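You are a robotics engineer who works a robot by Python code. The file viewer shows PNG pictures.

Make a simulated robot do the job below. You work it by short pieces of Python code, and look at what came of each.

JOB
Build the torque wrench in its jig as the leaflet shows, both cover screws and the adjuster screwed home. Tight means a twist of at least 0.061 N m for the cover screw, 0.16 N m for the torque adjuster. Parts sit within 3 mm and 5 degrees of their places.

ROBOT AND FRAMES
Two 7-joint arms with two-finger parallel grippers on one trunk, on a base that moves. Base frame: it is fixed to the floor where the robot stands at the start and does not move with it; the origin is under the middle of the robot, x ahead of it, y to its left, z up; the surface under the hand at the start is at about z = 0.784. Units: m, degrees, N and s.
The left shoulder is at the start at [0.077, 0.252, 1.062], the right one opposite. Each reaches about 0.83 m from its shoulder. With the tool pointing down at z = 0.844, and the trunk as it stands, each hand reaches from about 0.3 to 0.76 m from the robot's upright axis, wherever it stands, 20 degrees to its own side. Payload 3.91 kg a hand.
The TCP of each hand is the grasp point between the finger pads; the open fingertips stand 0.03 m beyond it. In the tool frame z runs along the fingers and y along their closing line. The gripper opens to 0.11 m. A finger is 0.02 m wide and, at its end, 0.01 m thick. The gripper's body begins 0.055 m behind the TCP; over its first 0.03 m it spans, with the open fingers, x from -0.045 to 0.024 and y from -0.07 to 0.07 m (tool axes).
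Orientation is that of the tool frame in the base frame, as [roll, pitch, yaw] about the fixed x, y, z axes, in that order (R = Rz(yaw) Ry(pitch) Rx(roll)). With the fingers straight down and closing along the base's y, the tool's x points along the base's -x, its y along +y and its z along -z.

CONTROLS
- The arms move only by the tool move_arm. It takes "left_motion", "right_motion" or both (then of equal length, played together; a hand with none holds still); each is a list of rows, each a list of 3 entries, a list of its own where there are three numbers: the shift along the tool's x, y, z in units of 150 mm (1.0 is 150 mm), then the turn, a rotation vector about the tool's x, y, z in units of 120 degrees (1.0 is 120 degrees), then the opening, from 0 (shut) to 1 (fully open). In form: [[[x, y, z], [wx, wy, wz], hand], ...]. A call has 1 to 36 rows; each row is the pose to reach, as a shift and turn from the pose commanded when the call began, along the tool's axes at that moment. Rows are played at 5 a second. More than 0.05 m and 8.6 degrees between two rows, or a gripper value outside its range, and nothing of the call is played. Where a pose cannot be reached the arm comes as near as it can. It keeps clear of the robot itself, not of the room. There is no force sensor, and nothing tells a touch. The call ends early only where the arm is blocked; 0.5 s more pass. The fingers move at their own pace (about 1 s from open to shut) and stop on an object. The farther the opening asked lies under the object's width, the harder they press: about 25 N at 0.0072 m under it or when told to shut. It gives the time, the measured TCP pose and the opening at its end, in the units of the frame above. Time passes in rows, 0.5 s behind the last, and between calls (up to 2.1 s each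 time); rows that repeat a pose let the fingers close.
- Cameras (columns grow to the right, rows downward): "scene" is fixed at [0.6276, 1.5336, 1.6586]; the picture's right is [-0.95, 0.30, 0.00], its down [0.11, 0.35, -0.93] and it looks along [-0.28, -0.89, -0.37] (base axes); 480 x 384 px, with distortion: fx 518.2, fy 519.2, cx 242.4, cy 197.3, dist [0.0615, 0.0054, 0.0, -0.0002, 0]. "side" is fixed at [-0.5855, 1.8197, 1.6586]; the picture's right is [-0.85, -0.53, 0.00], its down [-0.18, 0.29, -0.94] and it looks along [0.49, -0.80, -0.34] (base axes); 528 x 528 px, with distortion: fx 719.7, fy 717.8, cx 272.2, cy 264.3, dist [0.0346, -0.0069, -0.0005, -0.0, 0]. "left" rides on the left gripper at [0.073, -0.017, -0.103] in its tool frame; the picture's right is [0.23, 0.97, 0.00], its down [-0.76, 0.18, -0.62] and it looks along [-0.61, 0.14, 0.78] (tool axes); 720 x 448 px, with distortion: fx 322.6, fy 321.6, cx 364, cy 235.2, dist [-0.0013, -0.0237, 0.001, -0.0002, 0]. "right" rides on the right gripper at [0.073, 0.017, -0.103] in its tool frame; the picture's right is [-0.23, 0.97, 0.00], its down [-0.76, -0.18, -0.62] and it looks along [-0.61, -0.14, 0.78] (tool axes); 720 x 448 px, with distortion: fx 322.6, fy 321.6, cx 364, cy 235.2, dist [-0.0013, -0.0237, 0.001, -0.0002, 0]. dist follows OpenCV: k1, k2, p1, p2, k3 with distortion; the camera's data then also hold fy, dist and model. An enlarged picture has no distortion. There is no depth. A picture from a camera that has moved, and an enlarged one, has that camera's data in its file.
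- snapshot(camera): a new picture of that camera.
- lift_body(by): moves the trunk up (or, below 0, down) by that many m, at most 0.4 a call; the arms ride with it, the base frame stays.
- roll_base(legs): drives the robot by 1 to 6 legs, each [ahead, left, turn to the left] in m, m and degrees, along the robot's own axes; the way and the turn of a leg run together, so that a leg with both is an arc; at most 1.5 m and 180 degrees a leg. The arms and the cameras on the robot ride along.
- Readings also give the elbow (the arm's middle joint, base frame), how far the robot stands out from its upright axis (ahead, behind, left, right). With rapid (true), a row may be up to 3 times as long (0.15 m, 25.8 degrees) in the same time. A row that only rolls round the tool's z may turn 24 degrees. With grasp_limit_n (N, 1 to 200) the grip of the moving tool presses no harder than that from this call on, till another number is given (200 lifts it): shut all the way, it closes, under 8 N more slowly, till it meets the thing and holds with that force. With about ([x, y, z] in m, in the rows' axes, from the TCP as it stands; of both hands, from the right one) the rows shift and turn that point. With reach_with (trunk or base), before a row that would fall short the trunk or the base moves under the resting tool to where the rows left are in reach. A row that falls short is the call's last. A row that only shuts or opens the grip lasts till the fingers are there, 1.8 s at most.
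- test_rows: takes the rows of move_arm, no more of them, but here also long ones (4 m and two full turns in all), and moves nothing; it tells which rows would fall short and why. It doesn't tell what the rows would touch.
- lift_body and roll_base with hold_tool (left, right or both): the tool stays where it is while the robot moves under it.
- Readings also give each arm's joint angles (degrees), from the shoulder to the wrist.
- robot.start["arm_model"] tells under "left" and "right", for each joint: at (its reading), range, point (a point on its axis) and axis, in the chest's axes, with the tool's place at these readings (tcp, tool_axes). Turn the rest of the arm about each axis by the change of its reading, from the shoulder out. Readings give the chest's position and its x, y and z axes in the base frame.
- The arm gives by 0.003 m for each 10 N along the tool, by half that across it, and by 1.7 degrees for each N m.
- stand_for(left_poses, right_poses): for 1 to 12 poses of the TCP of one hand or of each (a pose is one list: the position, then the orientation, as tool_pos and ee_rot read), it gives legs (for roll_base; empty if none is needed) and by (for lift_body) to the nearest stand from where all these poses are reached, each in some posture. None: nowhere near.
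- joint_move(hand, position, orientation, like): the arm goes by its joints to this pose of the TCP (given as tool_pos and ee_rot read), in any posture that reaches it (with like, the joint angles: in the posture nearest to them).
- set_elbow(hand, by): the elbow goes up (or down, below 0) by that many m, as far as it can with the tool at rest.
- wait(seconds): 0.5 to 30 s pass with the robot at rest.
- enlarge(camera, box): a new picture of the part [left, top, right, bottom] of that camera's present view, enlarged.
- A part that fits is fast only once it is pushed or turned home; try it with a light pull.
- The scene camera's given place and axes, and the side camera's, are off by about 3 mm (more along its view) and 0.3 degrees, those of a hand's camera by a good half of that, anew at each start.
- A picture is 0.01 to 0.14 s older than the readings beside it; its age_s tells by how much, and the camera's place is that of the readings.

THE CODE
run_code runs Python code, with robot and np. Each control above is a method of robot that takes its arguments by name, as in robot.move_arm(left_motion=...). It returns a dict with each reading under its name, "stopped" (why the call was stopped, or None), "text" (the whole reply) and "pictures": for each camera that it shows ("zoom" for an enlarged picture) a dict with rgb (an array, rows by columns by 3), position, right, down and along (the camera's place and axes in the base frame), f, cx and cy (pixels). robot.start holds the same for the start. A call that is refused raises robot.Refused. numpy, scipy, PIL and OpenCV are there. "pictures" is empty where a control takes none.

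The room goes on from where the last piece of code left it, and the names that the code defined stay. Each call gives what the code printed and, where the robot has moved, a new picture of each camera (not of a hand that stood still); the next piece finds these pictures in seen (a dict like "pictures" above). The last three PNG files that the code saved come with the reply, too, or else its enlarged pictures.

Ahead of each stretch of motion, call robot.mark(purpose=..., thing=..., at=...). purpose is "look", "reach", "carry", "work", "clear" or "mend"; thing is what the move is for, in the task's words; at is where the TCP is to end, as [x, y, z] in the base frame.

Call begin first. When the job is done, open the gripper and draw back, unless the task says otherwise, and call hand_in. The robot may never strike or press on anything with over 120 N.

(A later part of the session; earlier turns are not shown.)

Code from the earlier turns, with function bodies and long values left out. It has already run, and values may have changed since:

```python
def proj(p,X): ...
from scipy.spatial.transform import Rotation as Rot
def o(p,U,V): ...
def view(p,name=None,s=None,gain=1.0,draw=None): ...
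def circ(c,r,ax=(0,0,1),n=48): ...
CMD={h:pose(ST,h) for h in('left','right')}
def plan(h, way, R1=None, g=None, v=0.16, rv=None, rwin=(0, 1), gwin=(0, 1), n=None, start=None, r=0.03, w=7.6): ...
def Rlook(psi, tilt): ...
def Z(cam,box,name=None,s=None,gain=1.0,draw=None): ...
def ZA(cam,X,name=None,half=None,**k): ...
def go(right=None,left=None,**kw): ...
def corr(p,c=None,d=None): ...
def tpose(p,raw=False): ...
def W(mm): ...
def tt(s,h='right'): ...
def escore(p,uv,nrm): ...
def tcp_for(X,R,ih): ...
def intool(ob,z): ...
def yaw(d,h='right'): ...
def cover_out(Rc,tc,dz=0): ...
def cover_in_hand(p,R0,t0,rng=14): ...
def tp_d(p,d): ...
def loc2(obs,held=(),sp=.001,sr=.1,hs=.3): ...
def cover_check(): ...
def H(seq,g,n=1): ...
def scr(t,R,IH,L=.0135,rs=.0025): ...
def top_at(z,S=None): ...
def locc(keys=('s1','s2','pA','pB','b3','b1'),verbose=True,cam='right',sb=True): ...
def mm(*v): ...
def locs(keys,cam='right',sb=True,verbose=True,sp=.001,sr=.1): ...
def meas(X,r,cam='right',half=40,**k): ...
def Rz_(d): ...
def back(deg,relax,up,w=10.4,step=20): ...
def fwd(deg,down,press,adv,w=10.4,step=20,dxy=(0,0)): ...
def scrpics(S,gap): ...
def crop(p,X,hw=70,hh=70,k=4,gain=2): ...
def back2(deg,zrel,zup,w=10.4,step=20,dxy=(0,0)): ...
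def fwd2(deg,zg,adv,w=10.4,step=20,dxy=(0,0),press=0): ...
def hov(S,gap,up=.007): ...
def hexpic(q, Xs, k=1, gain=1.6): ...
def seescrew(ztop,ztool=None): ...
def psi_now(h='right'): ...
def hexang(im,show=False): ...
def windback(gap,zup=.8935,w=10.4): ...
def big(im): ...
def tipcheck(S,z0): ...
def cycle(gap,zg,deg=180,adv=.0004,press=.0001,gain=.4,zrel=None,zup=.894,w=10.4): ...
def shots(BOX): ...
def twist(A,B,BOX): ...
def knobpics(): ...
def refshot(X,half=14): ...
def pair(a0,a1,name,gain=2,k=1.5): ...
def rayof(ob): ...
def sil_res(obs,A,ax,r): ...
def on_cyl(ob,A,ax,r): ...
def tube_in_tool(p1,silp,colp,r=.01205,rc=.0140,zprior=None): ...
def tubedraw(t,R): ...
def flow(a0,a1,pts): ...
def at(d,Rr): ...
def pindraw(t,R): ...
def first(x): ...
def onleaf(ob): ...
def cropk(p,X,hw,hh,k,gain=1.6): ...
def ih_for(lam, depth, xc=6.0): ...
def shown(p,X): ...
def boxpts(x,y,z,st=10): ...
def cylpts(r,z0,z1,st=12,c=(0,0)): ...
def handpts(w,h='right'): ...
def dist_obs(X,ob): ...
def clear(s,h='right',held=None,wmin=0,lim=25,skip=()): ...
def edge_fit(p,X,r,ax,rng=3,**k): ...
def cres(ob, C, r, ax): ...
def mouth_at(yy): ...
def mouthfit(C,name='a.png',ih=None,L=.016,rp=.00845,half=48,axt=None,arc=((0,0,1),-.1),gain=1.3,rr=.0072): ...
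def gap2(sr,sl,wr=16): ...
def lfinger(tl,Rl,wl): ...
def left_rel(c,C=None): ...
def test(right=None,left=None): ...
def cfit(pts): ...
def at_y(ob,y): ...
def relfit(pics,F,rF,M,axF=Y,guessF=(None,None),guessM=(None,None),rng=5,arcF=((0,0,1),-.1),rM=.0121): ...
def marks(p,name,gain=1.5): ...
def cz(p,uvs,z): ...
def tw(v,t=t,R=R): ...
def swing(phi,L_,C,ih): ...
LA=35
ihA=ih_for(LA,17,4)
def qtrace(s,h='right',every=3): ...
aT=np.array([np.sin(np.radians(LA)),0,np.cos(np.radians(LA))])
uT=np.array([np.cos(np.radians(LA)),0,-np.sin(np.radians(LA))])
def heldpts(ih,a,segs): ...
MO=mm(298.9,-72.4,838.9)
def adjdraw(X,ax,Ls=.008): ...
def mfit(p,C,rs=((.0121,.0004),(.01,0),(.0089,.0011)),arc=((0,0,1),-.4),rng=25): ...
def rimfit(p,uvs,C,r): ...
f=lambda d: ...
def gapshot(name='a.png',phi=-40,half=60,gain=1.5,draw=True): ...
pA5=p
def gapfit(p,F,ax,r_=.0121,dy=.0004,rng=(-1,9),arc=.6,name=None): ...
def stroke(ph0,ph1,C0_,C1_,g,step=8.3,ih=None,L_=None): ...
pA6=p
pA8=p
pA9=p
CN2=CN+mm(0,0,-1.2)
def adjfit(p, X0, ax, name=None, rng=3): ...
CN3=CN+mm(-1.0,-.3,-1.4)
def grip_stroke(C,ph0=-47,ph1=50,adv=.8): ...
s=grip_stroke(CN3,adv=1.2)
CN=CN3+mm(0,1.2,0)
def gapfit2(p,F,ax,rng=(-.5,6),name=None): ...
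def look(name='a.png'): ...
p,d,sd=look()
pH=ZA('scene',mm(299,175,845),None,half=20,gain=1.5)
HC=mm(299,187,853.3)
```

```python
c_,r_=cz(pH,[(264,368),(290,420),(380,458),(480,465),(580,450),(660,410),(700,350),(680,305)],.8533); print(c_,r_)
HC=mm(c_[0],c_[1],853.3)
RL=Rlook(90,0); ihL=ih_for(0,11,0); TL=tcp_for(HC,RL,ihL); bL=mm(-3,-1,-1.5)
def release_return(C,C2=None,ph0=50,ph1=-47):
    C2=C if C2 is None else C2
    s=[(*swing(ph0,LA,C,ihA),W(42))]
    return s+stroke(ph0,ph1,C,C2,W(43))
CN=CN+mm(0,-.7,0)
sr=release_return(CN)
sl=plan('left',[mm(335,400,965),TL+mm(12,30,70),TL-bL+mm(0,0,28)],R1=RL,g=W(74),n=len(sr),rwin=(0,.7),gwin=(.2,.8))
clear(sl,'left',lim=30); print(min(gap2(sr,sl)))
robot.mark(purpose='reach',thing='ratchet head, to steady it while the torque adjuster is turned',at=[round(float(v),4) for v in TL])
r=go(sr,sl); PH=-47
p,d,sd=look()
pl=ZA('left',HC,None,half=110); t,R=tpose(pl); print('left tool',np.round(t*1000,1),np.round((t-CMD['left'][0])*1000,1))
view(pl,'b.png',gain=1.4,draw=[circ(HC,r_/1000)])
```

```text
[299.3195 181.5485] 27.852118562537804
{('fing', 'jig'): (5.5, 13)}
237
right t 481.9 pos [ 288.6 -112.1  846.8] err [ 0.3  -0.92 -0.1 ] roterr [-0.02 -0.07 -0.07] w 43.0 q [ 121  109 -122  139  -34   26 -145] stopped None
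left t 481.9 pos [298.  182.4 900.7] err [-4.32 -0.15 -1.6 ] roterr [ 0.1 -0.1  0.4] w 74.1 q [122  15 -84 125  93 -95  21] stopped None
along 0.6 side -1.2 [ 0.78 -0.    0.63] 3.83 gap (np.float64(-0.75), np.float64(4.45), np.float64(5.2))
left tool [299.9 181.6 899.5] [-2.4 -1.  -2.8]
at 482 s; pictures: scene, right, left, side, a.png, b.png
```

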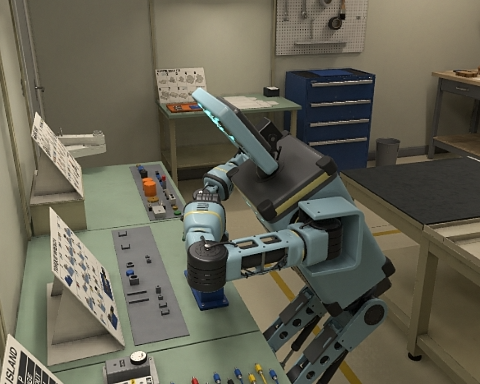

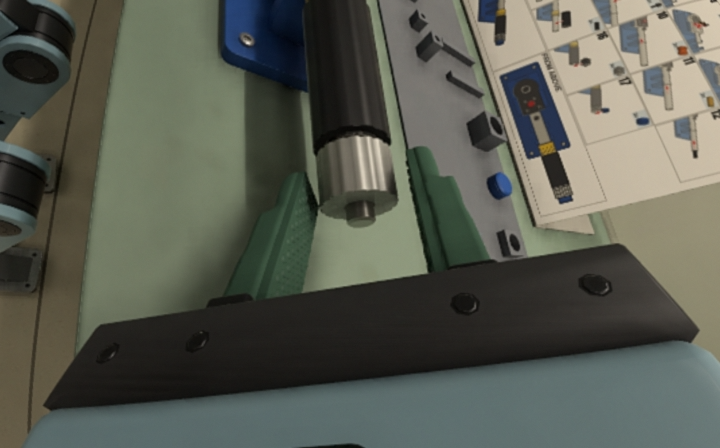

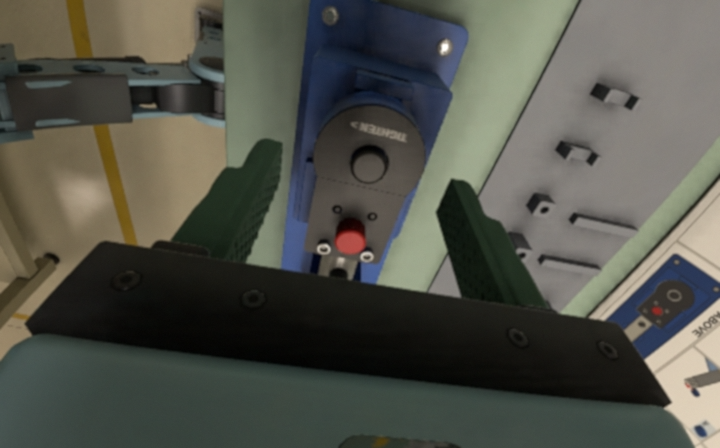

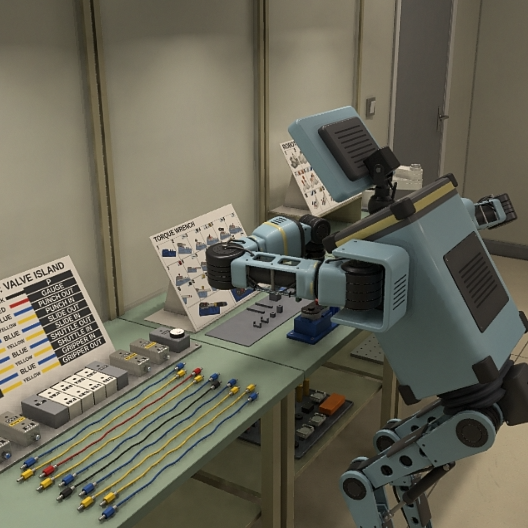

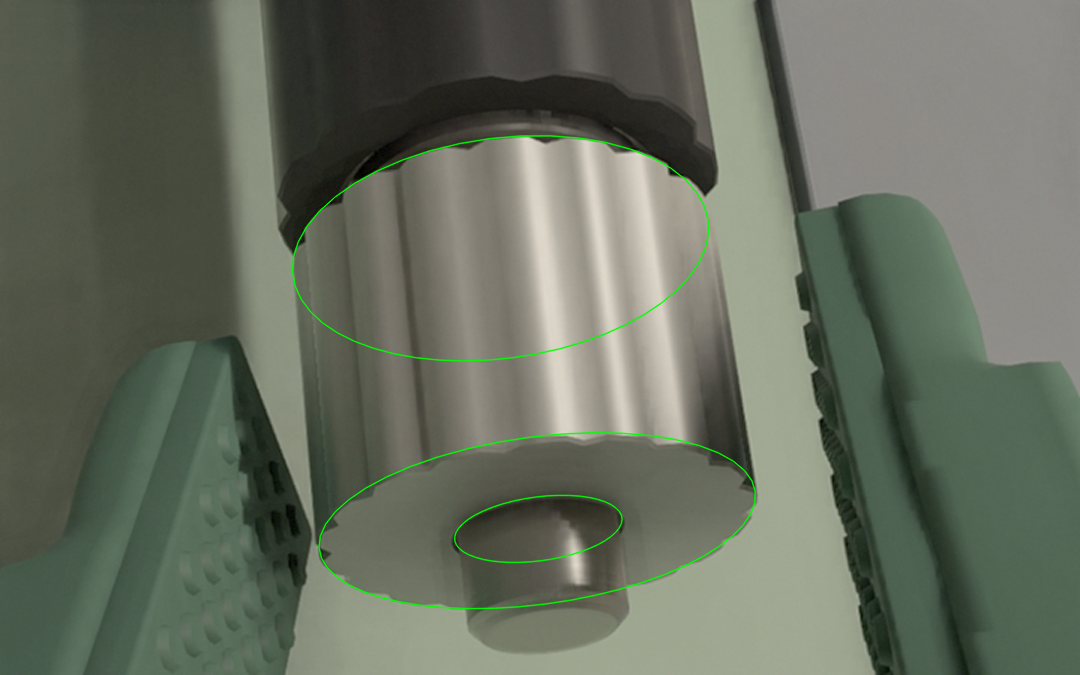

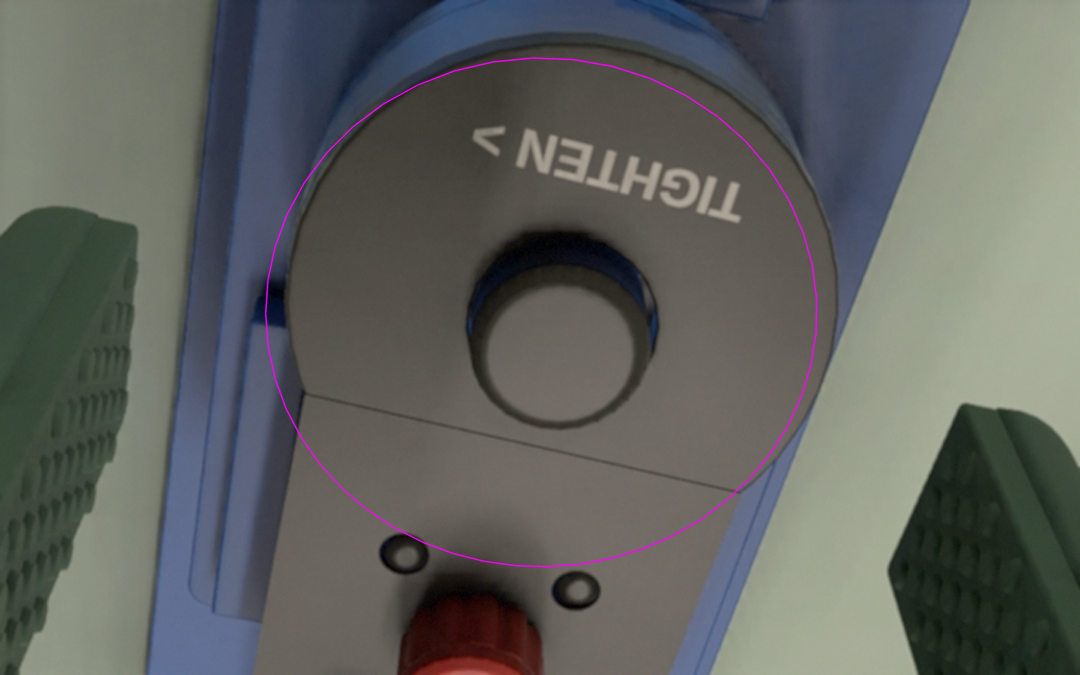

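```python
c2,r2=cz(pl,[(290,300),(305,205),(350,130),(440,62),(560,43),(680,75),(780,160),(835,290),(825,375),(780,452)],.8533); print(c2,r2)
t,R=tpose(pl); hc=(mm(c2[0],c2[1],853.3)-t)@R; print('head in tool',np.round(hc*1000,2))
print('finger corners',np.round(intool(o(pl,136,226),.0305)*1000,2),np.round(intool(o(pl,964,405),.0305)*1000,2),np.round(intool(o(pl,889,572),.0305)*1000,2))
print(np.round(R,3))
```

```text
[300.774  183.2422] 27.655410936244312
head in tool [ 1.61  0.81 46.17]
finger corners [  9.99 -38.99  30.5 ] [ 9.85 37.61 30.5 ] [-9.54 37.59 30.5 ]
[[-0.007  1.     0.001]
 [ 1.     0.007  0.001]
 [ 0.001  0.001 -1.   ]]
at 482 s; pictures: none, as the robot has not moved
```

```python
TLc=CMD['left'][0]+mm(1.5,1.0,-27.3); RLc=Rot.from_euler('z',-.3,degrees=True).as_matrix()@RL
sl=plan('left',[TLc],R1=RLc,g=W(64),gwin=(.4,1),v=.06)
sl=H(H(sl,W(59),1),0,1)
r=go(None,sl)
p,d,sd=look()
pl2=ZA('left',HC,'b.png',half=150,gain=1.4)
pSd=ZA('side',mm(299,175,845),'c.png',half=30,gain=1.5)
```

```text
left t 484.3 pos [300.5 181.9 873.6] err [-3.32 -1.65 -1.4 ] roterr [ 0.3 -0.3  0.1] w 55.9 q [119  15 -87 125  89 -94  20] stopped None
along 0.6 side -1.2 [ 0.78 -0.    0.63] 3.78 gap (np.float64(-0.75), np.float64(4.45), np.float64(5.2))
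at 484 s; pictures: scene, left, side, a.png, b.png, c.png
```

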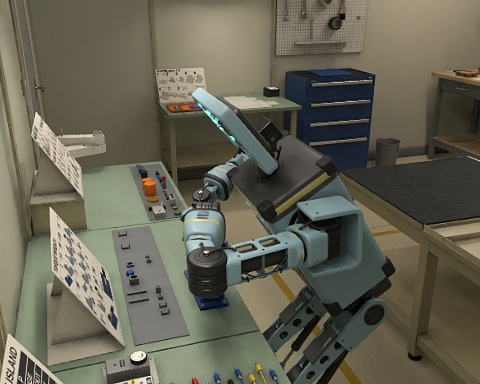

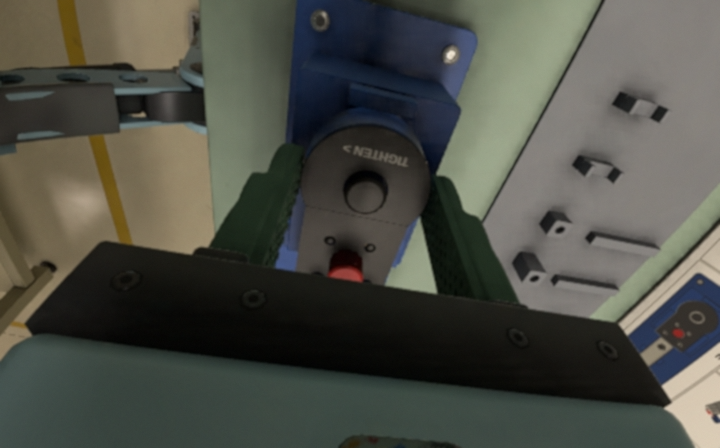

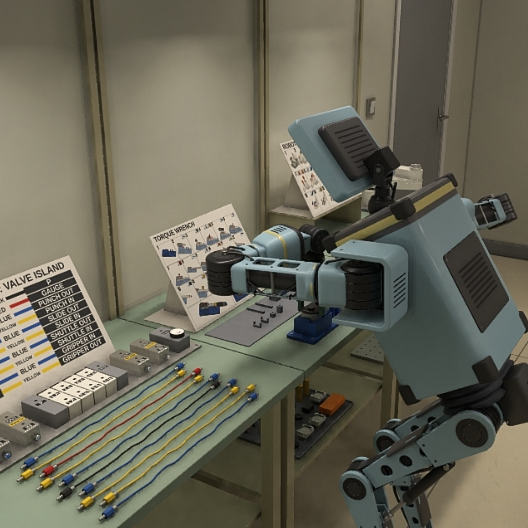

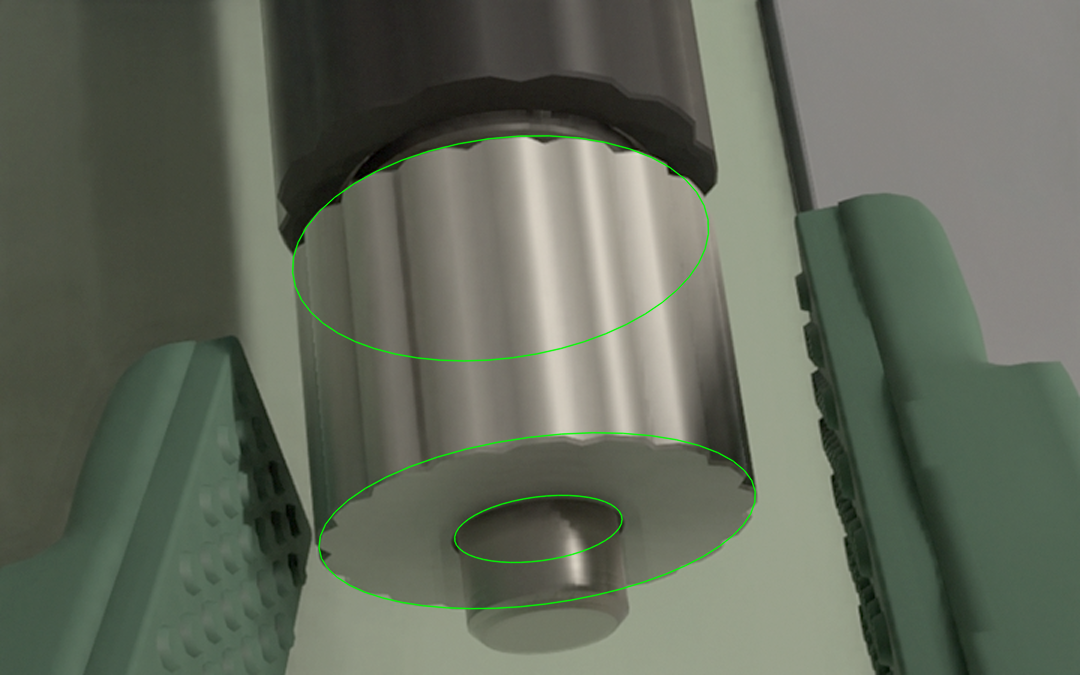

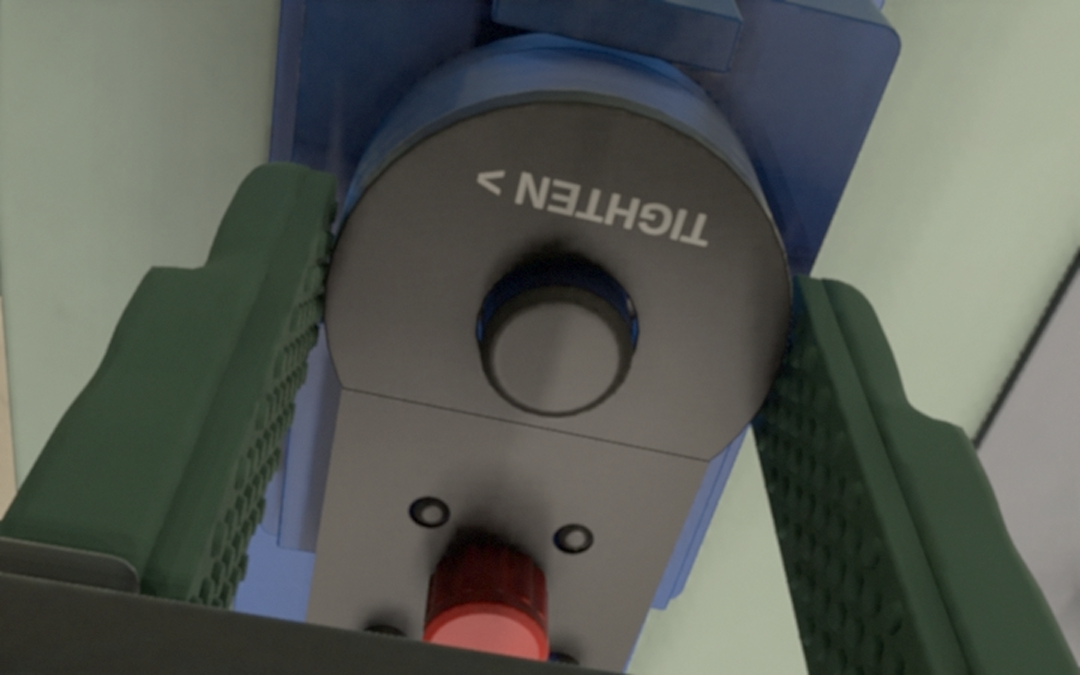

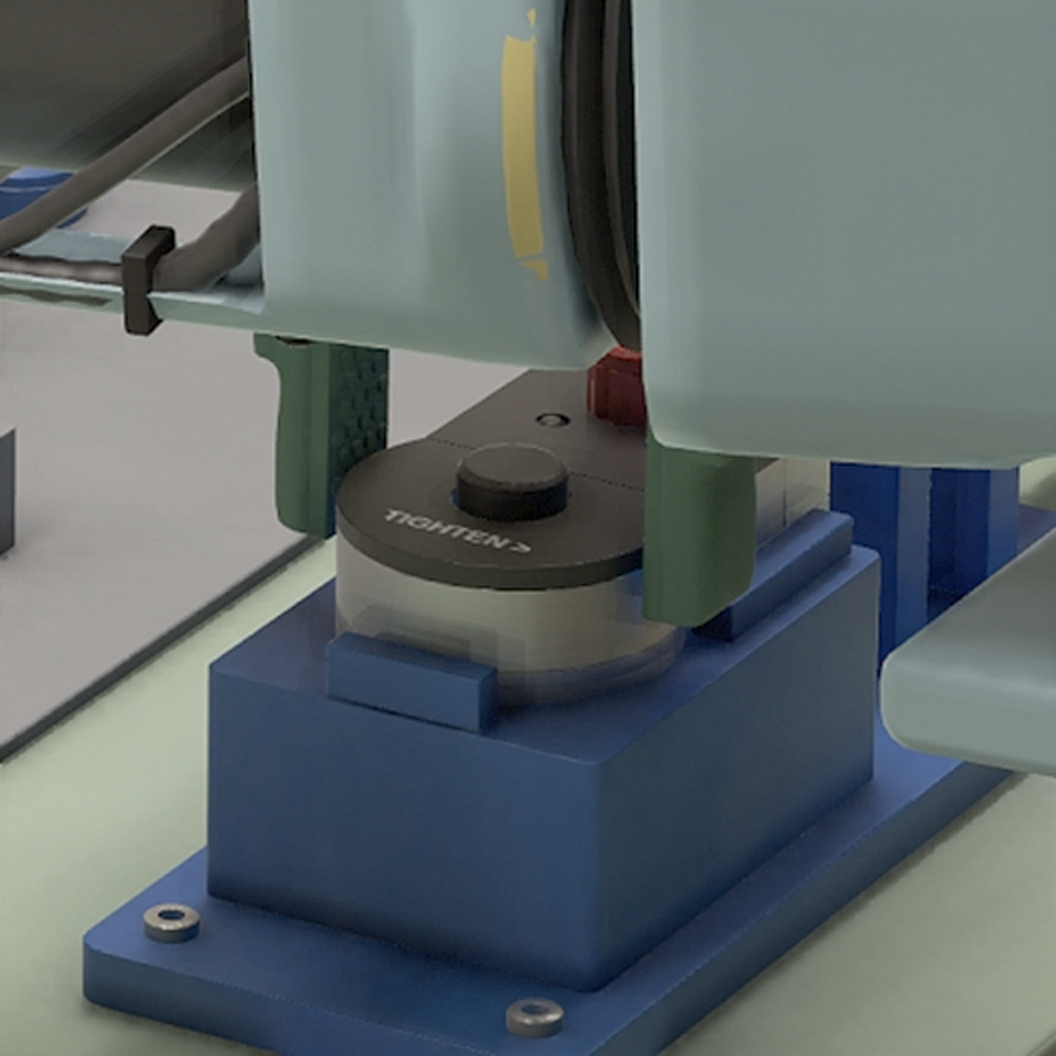

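```python
CN=CN+mm(-.8,.3,-.4)
robot.mark(purpose='work',thing='torque adjuster',at=[round(float(v),4) for v in swing(50,LA,CN,ihA)[0]])
last=5.2; GAPS=[]
def cycle(name='a.png',adv=.45):
    global CN
    s=grip_stroke(CN,adv=adv+.3)+release_return(CN+mm(0,adv+.3,0),CN+mm(0,adv,0))
    r=go(s); CN=CN+mm(0,adv,0)
    p=Z('right',[275,112,445,232]); t,R=tpose(p); X=t+R@ihA; ax=R@aT
    Xm,d,sd,sc=adjfit(p,X,ax,name); g=gapfit2(p,Xm+ax*.0237,ax); GAPS.append(g[2])
    print('along %.1f side %.1f'%tuple(d),sc,'gap',[float(a) for a in g]); return p,d,sd,g[2]
for i,nm in enumerate(('a.png','b.png')):
    p,d,sd,g=cycle(nm)
    if g>last-.25 or abs(d[1])>2: break
    last=g
```

```text
right t 491.6 pos [ 288.2 -111.   846.2] err [ 0.7  -0.57 -0.3 ] roterr [-0.21 -0.03  0.14] w 42.3 q [ 119  109 -120  139  -34   26 -146] stopped None
along -0.1 side -0.3 4.07 gap [-0.8, 4.0, 4.8]
right t 498.7 pos [ 288.4 -110.7  845.7] err [ 0.9  -0.72 -0.8 ] roterr [-0.28 -0.1   0.04] w 42.1 q [ 118  108 -121  139  -33   25 -147] stopped None
along 0.4 side -0.3 3.59 gap [-0.75, 3.7, 4.45]
at 499 s; pictures: scene, side, a.png, b.png
```

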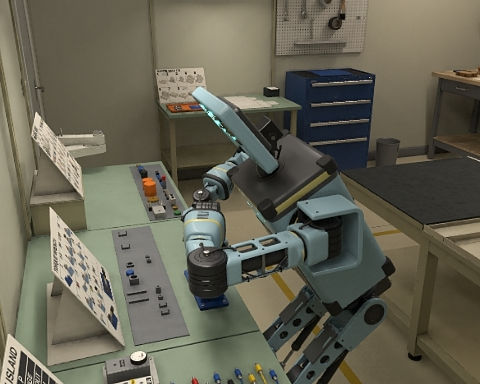

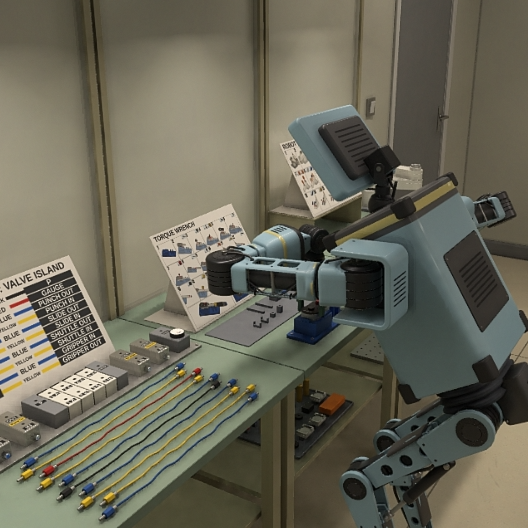

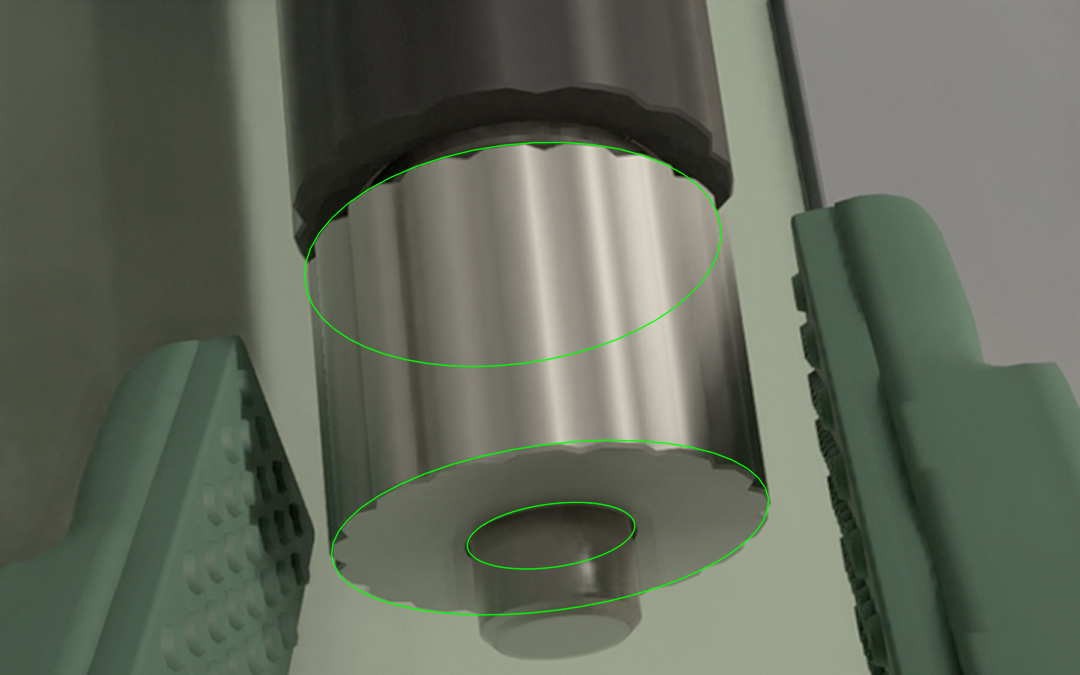

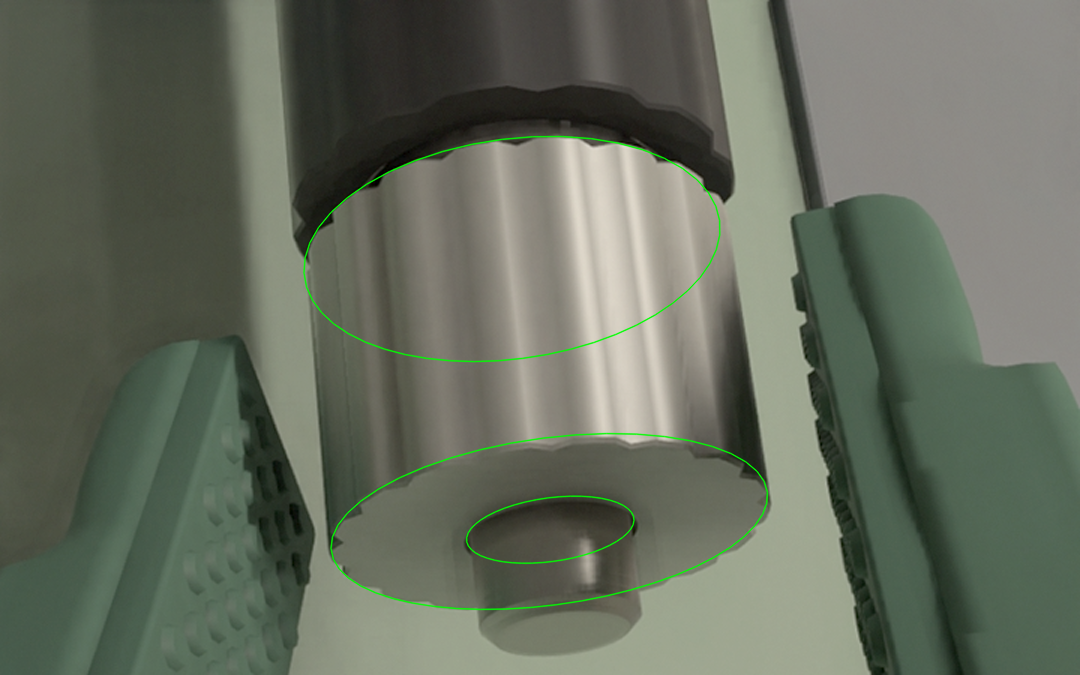

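```python
PH=-47; PICS=[]
def cycle2(name='a.png',adv=.4,ph1=50):
    global CN,PH
    s=[] if PH==-47 else release_return(CN+mm(0,.3,0),CN,ph0=PH)
    s=s+grip_stroke(CN,ph1=ph1,adv=adv+.3)
    r=go(s); CN=CN+mm(0,adv,0); PH=ph1
    p=Z('right',[275,112,445,232]); t,R=tpose(p); X=t+R@ihA; ax=R@aT
    Xm,d,sd,sc=adjfit(p,X,ax,name); g=gapfit2(p,Xm+ax*.0237,ax); GAPS.append(g[2]); PICS.append(p)
    print('along %.1f side %.1f'%tuple(d),sc,'gap',[float(a) for a in g]); return p,d,sd,g[2]
last=4.5
for i,nm in enumerate(('a.png','b.png','c.png')):
    p,d,sd,g=cycle2(nm)
    if g>last-.27 or abs(d[0])>2: break
    last=g
```

```text
right t 502.5 pos [ 309.1 -110.8  846.6] err [ 0.31 -1.52  0.66] roterr [0.01 0.24 0.28] w 32.8 q [103  78 -95 109 -31  78 -52] stopped None
along 0.6 side -0.1 3.74 gap [-0.7, 3.35, 4.05]
right t 509.6 pos [ 308.8 -110.5  846.7] err [ 0.01 -1.62  0.76] roterr [ 0.23 -0.37  0.12] w 33.0 q [101  78 -93 110 -31  78 -52] stopped None
along 1.2 side -0.2 4.11 gap [-0.75, 2.9, 3.65]
right t 516.6 pos [ 308.5 -109.5  846.9] err [-0.29 -1.02  0.96] roterr [ 0.16 -0.17  0.57] w 33.3 q [101  78 -92 110 -31  78 -51] stopped None
along 0.4 side -0.5 3.98 gap [-0.55, 2.55, 3.1]
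at 517 s; pictures: scene, right, side, a.png, b.png, c.png
```

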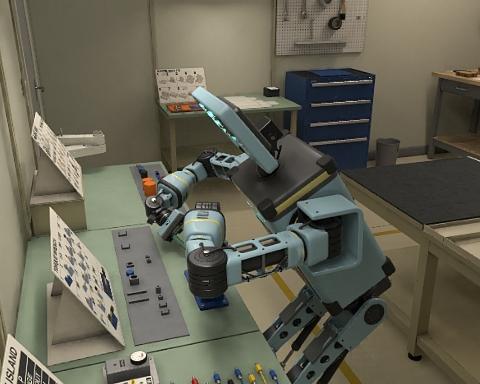

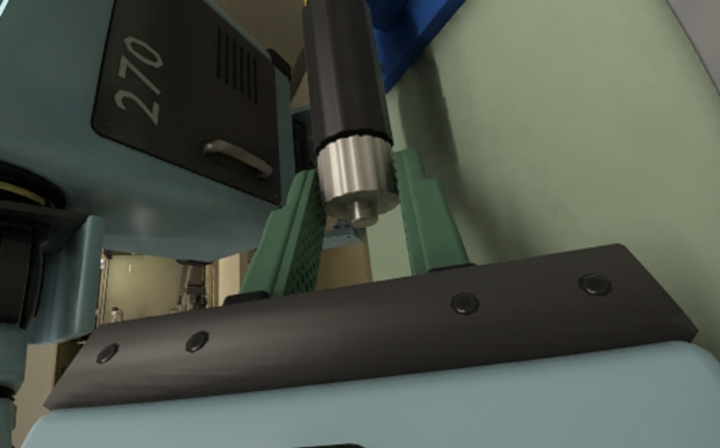

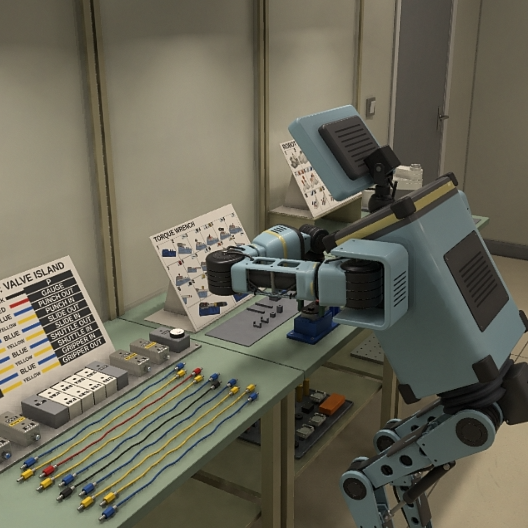

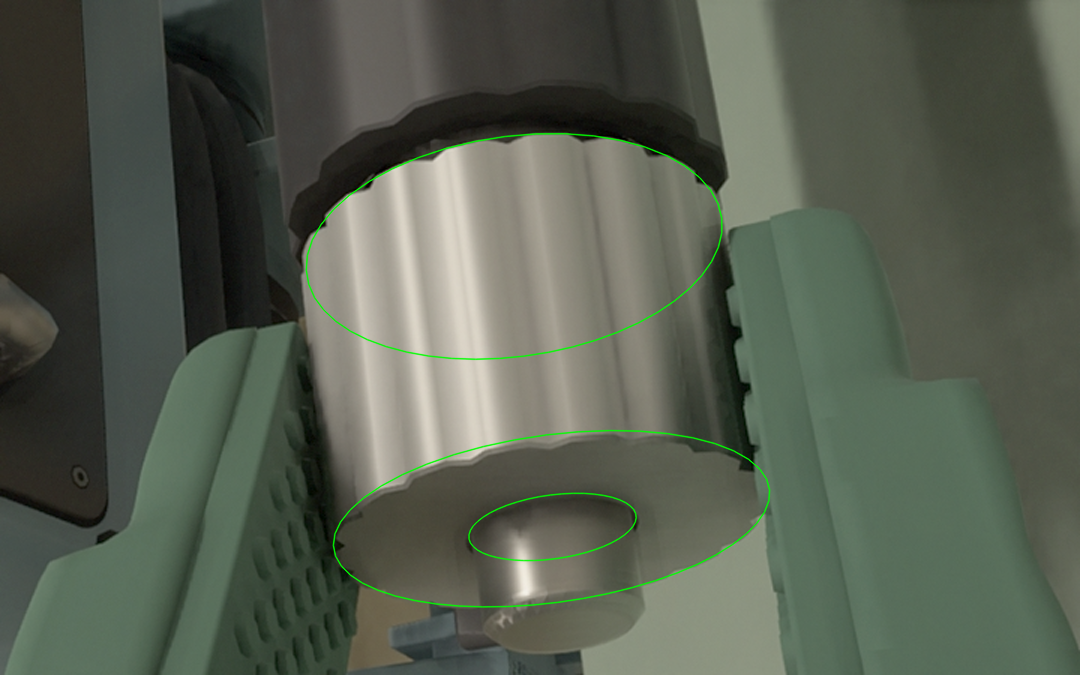

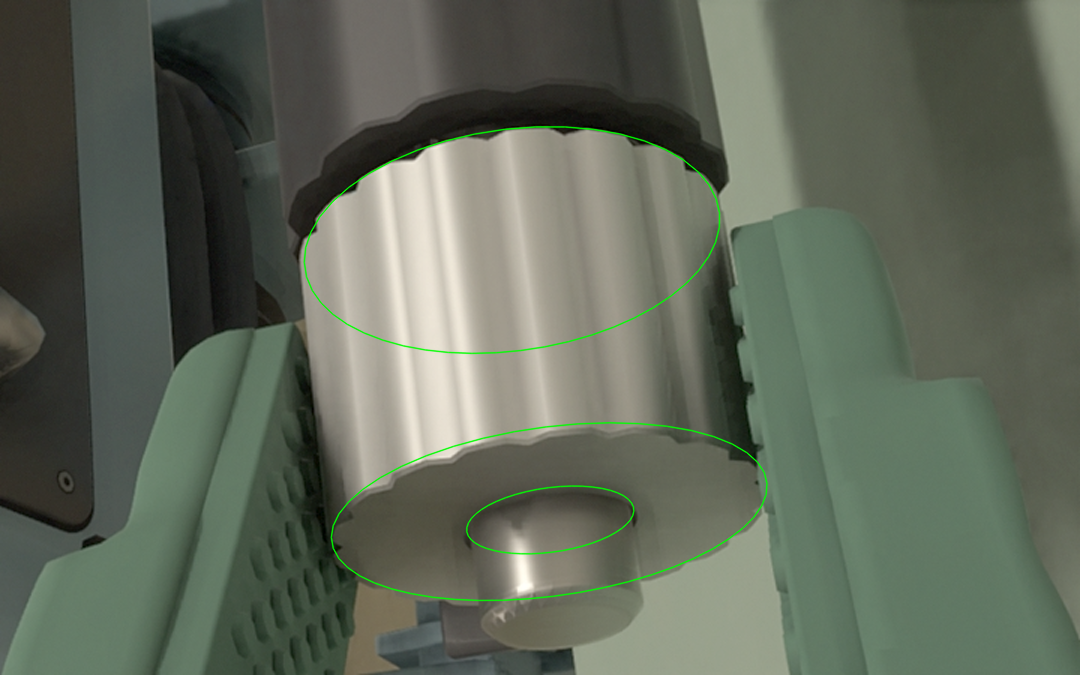

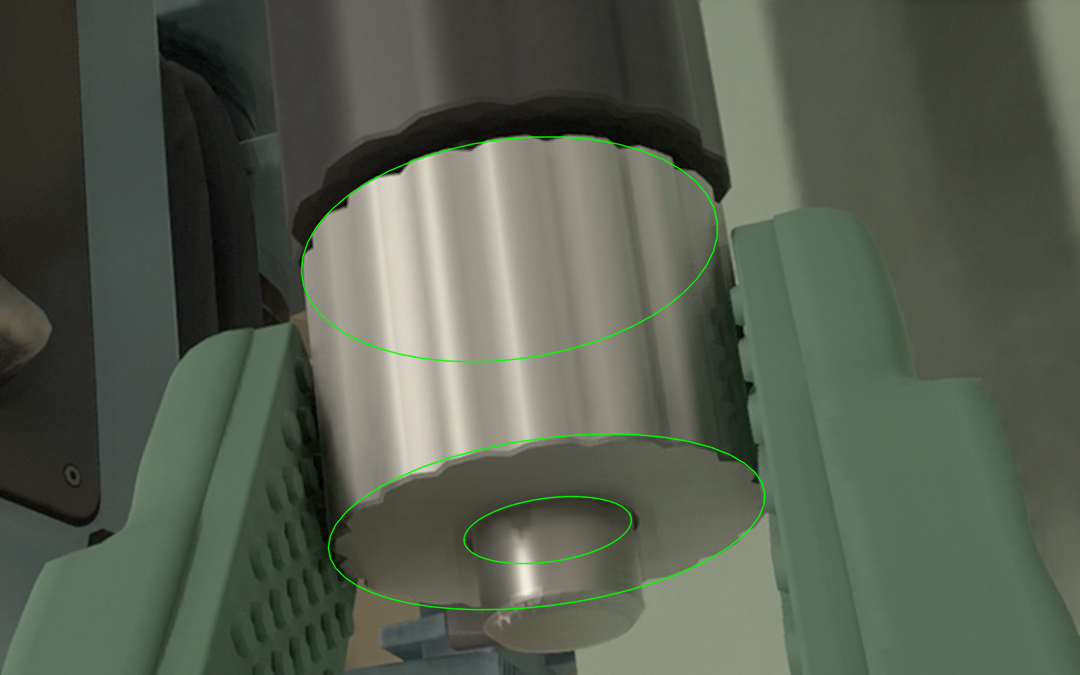

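```python
from scipy.ndimage import map_coordinates,gaussian_filter1d
def flutes(p,show=False):
    t,R=tpose(p); X=t+R@ihA; ax=R@aT; Xm,d,sd,sc=adjfit(p,X,ax); F=Xm+ax*.0237
    q=corr(p); up=R@uT; sd=np.cross(ax,up); im=np.log(5+p['rgb'].astype(np.float32).mean(2))
    th=np.radians(np.arange(-38,52,.5)); G=np.arange(-1.6,1.6,.04); e=[]
    for a in th:
        uv=proj(q,F+ax*G[:,None]/1000+.01685*(np.cos(a)*up+np.sin(a)*sd))
        pr=gaussian_filter1d(map_coordinates(im,[uv[:,1],uv[:,0]],order=1),2); e.append(G[np.gradient(pr).argmin()])
    e=np.array(e); e=e-np.polyval(np.polyfit(th,e,2),th); out={}
    for n in (18,20,22,24):
        z=(e*np.exp(1j*n*th)).mean(); out[n]=(round(abs(z),3),round(np.degrees(np.angle(z))/n,1))
    return out
for pp in PICS: print(flutes(pp))
p,d,sd,g=cycle2('a.png'); print(flutes(p))
pl3=ZA('left',HC,'b.png',half=150,gain=1.4)
```

```text
{18: (np.float64(0.125), np.float64(0.2)), 20: (np.float64(0.088), np.float64(1.0)), 22: (np.float64(0.011), np.float64(0.1)), 24: (np.float64(0.022), np.float64(-5.0))}
{18: (np.float64(0.123), np.float64(-4.6)), 20: (np.float64(0.078), np.float64(-3.6)), 22: (np.float64(0.006), np.float64(-2.0)), 24: (np.float64(0.016), np.float64(5.1))}
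{18: (np.float64(0.135), np.float64(-8.3)), 20: (np.float64(0.095), np.float64(-6.8)), 22: (np.float64(0.003), np.float64(0.6)), 24: (np.float64(0.036), np.float64(2.9))}
right t 523.8 pos [ 308.5 -109.4  846.7] err [-0.29 -1.32  0.76] roterr [0.27 0.21 0.28] w 33.3 q [ 98  78 -89 110 -31  78 -51] stopped None
along 0.1 side -0.5 4.24 gap [-0.65, 2.05, 2.7]
{18: (np.float64(0.11), np.float64(7.6)), 20: (np.float64(0.081), np.float64(7.7)), 22: (np.float64(0.017), np.float64(7.6)), 24: (np.float64(0.022), np.float64(0.1))}
at 524 s; pictures: scene, side, a.png, b.png
```

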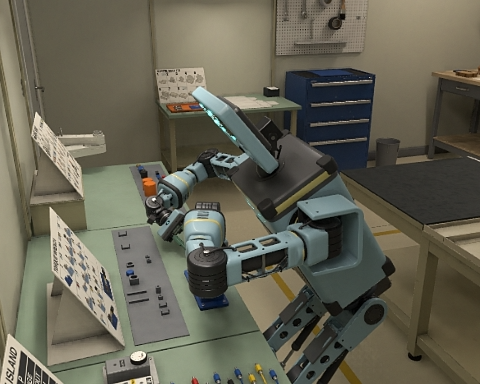

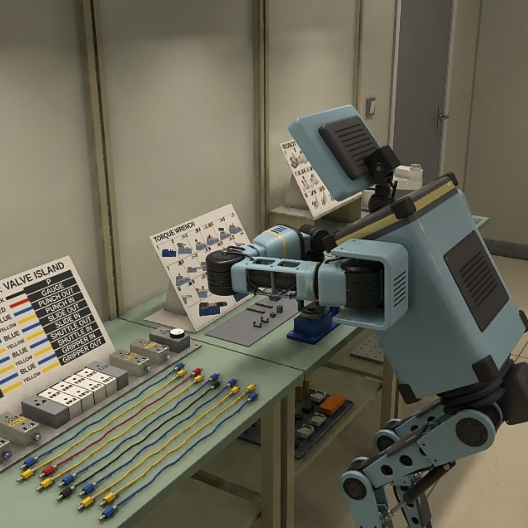

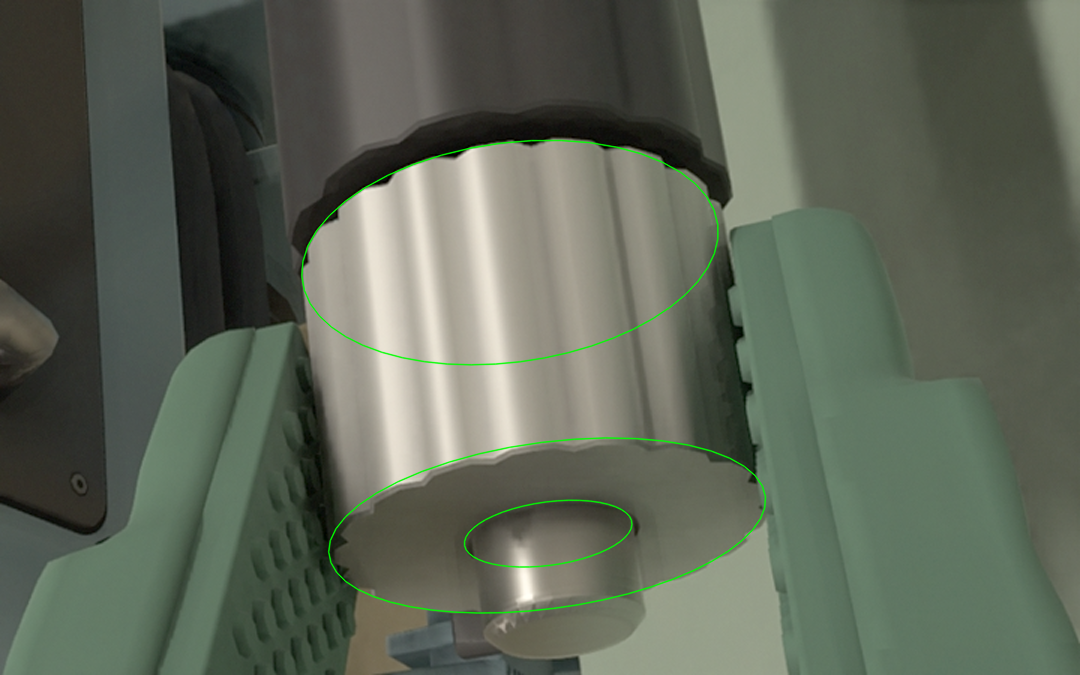

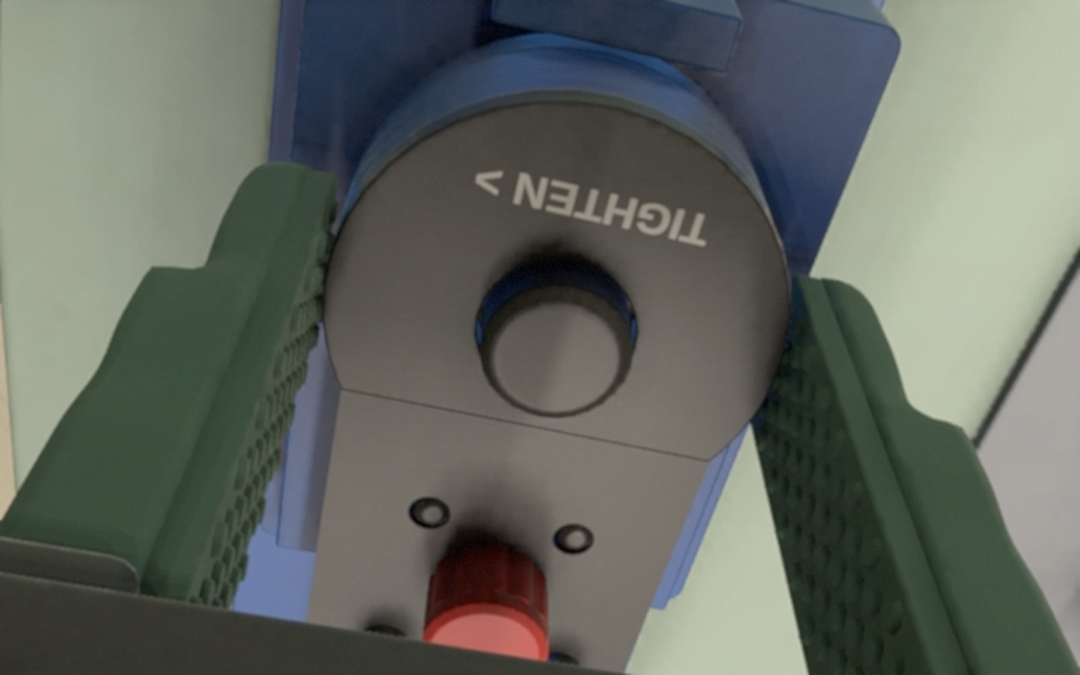

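```python
lastph=7.6; last=2.7
for i,nm in enumerate(('a.png','b.png','c.png')):
    p,d,sd,g=cycle2(nm,adv=.35); ph=flutes(p)[18][1]; dph=(ph-lastph+10)%20-10; print('phase',ph,'step',round(dph,1))
    ok=abs(dph+4)<1.6 and g<last-.25
    lastph,last=ph,g
    if not ok: break
```

```text
right t 531.0 pos [ 310.1 -107.   846.4] err [1.31 0.73 0.46] roterr [0.34 0.   0.13] w 32.3 q [ 96  78 -86 110 -32  78 -50] stopped None
along -0.3 side -0.1 3.87 gap [-0.7, 1.7, 2.4]
phase 1.7 step -5.9
at 531 s; pictures: scene, side, a.png
```

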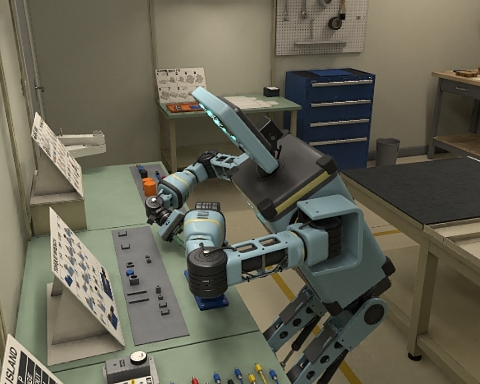

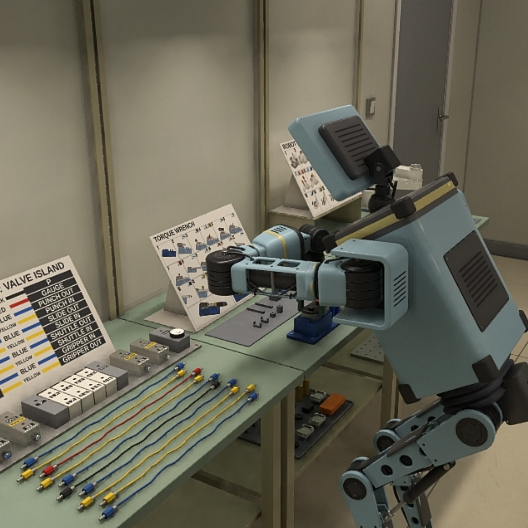

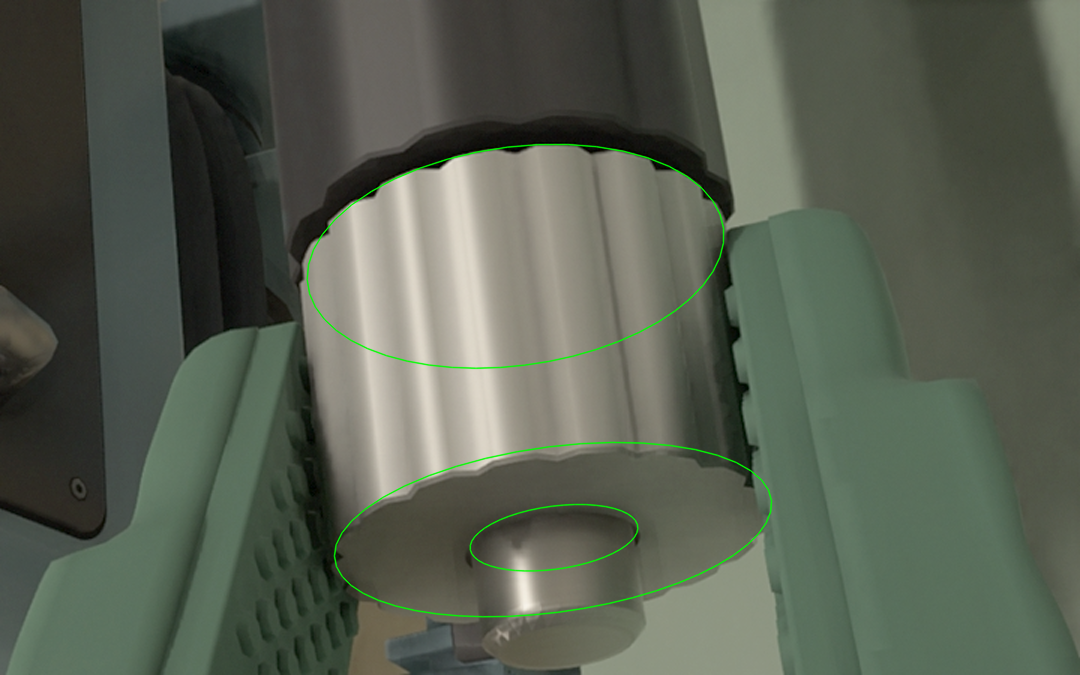

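```python
pl4=ZA('left',HC,'a.png',half=150,gain=1.4)
r_=robot.snapshot(camera='right')['pictures']['right']; 
pR=Z('right',[230,0,470,150],'b.png',gain=1.8)
pS=ZA('scene',MO+mm(0,0,5),'c.png',half=24,gain=1.5)
def adjfit3(p):
    t,R=tpose(p); X=t+R@ihA; ax=R@aT; u=R@uT; best=None
    for du in np.arange(-3,6.1,.5):
        Xm,d,sd,sc=adjfit(p,X+u*du/1000+ax*(-du*.45/1000),ax,rng=2)
        if best is None or sc>best[0]: best=(sc,du,np.round((Xm-X)@np.array([u,np.cross(ax,u),ax]).T*1000,1))
    return best
for pp in PICS: print(adjfit3(pp))
```

```text
(4.89, np.float64(3.5), array([ 3.5,  0.3, -1.7]))
(5.17, np.float64(3.5), array([ 3.5,  0.3, -1.2]))
(5.05, np.float64(3.5), array([ 3.4,  0.4, -1.8]))
(5.31, np.float64(3.0), array([ 3. ,  0.2, -1.8]))
(5.01, np.float64(3.5), array([ 3.5,  0.2, -2.6]))
at 531 s; pictures: a.png, b.png, c.png
```

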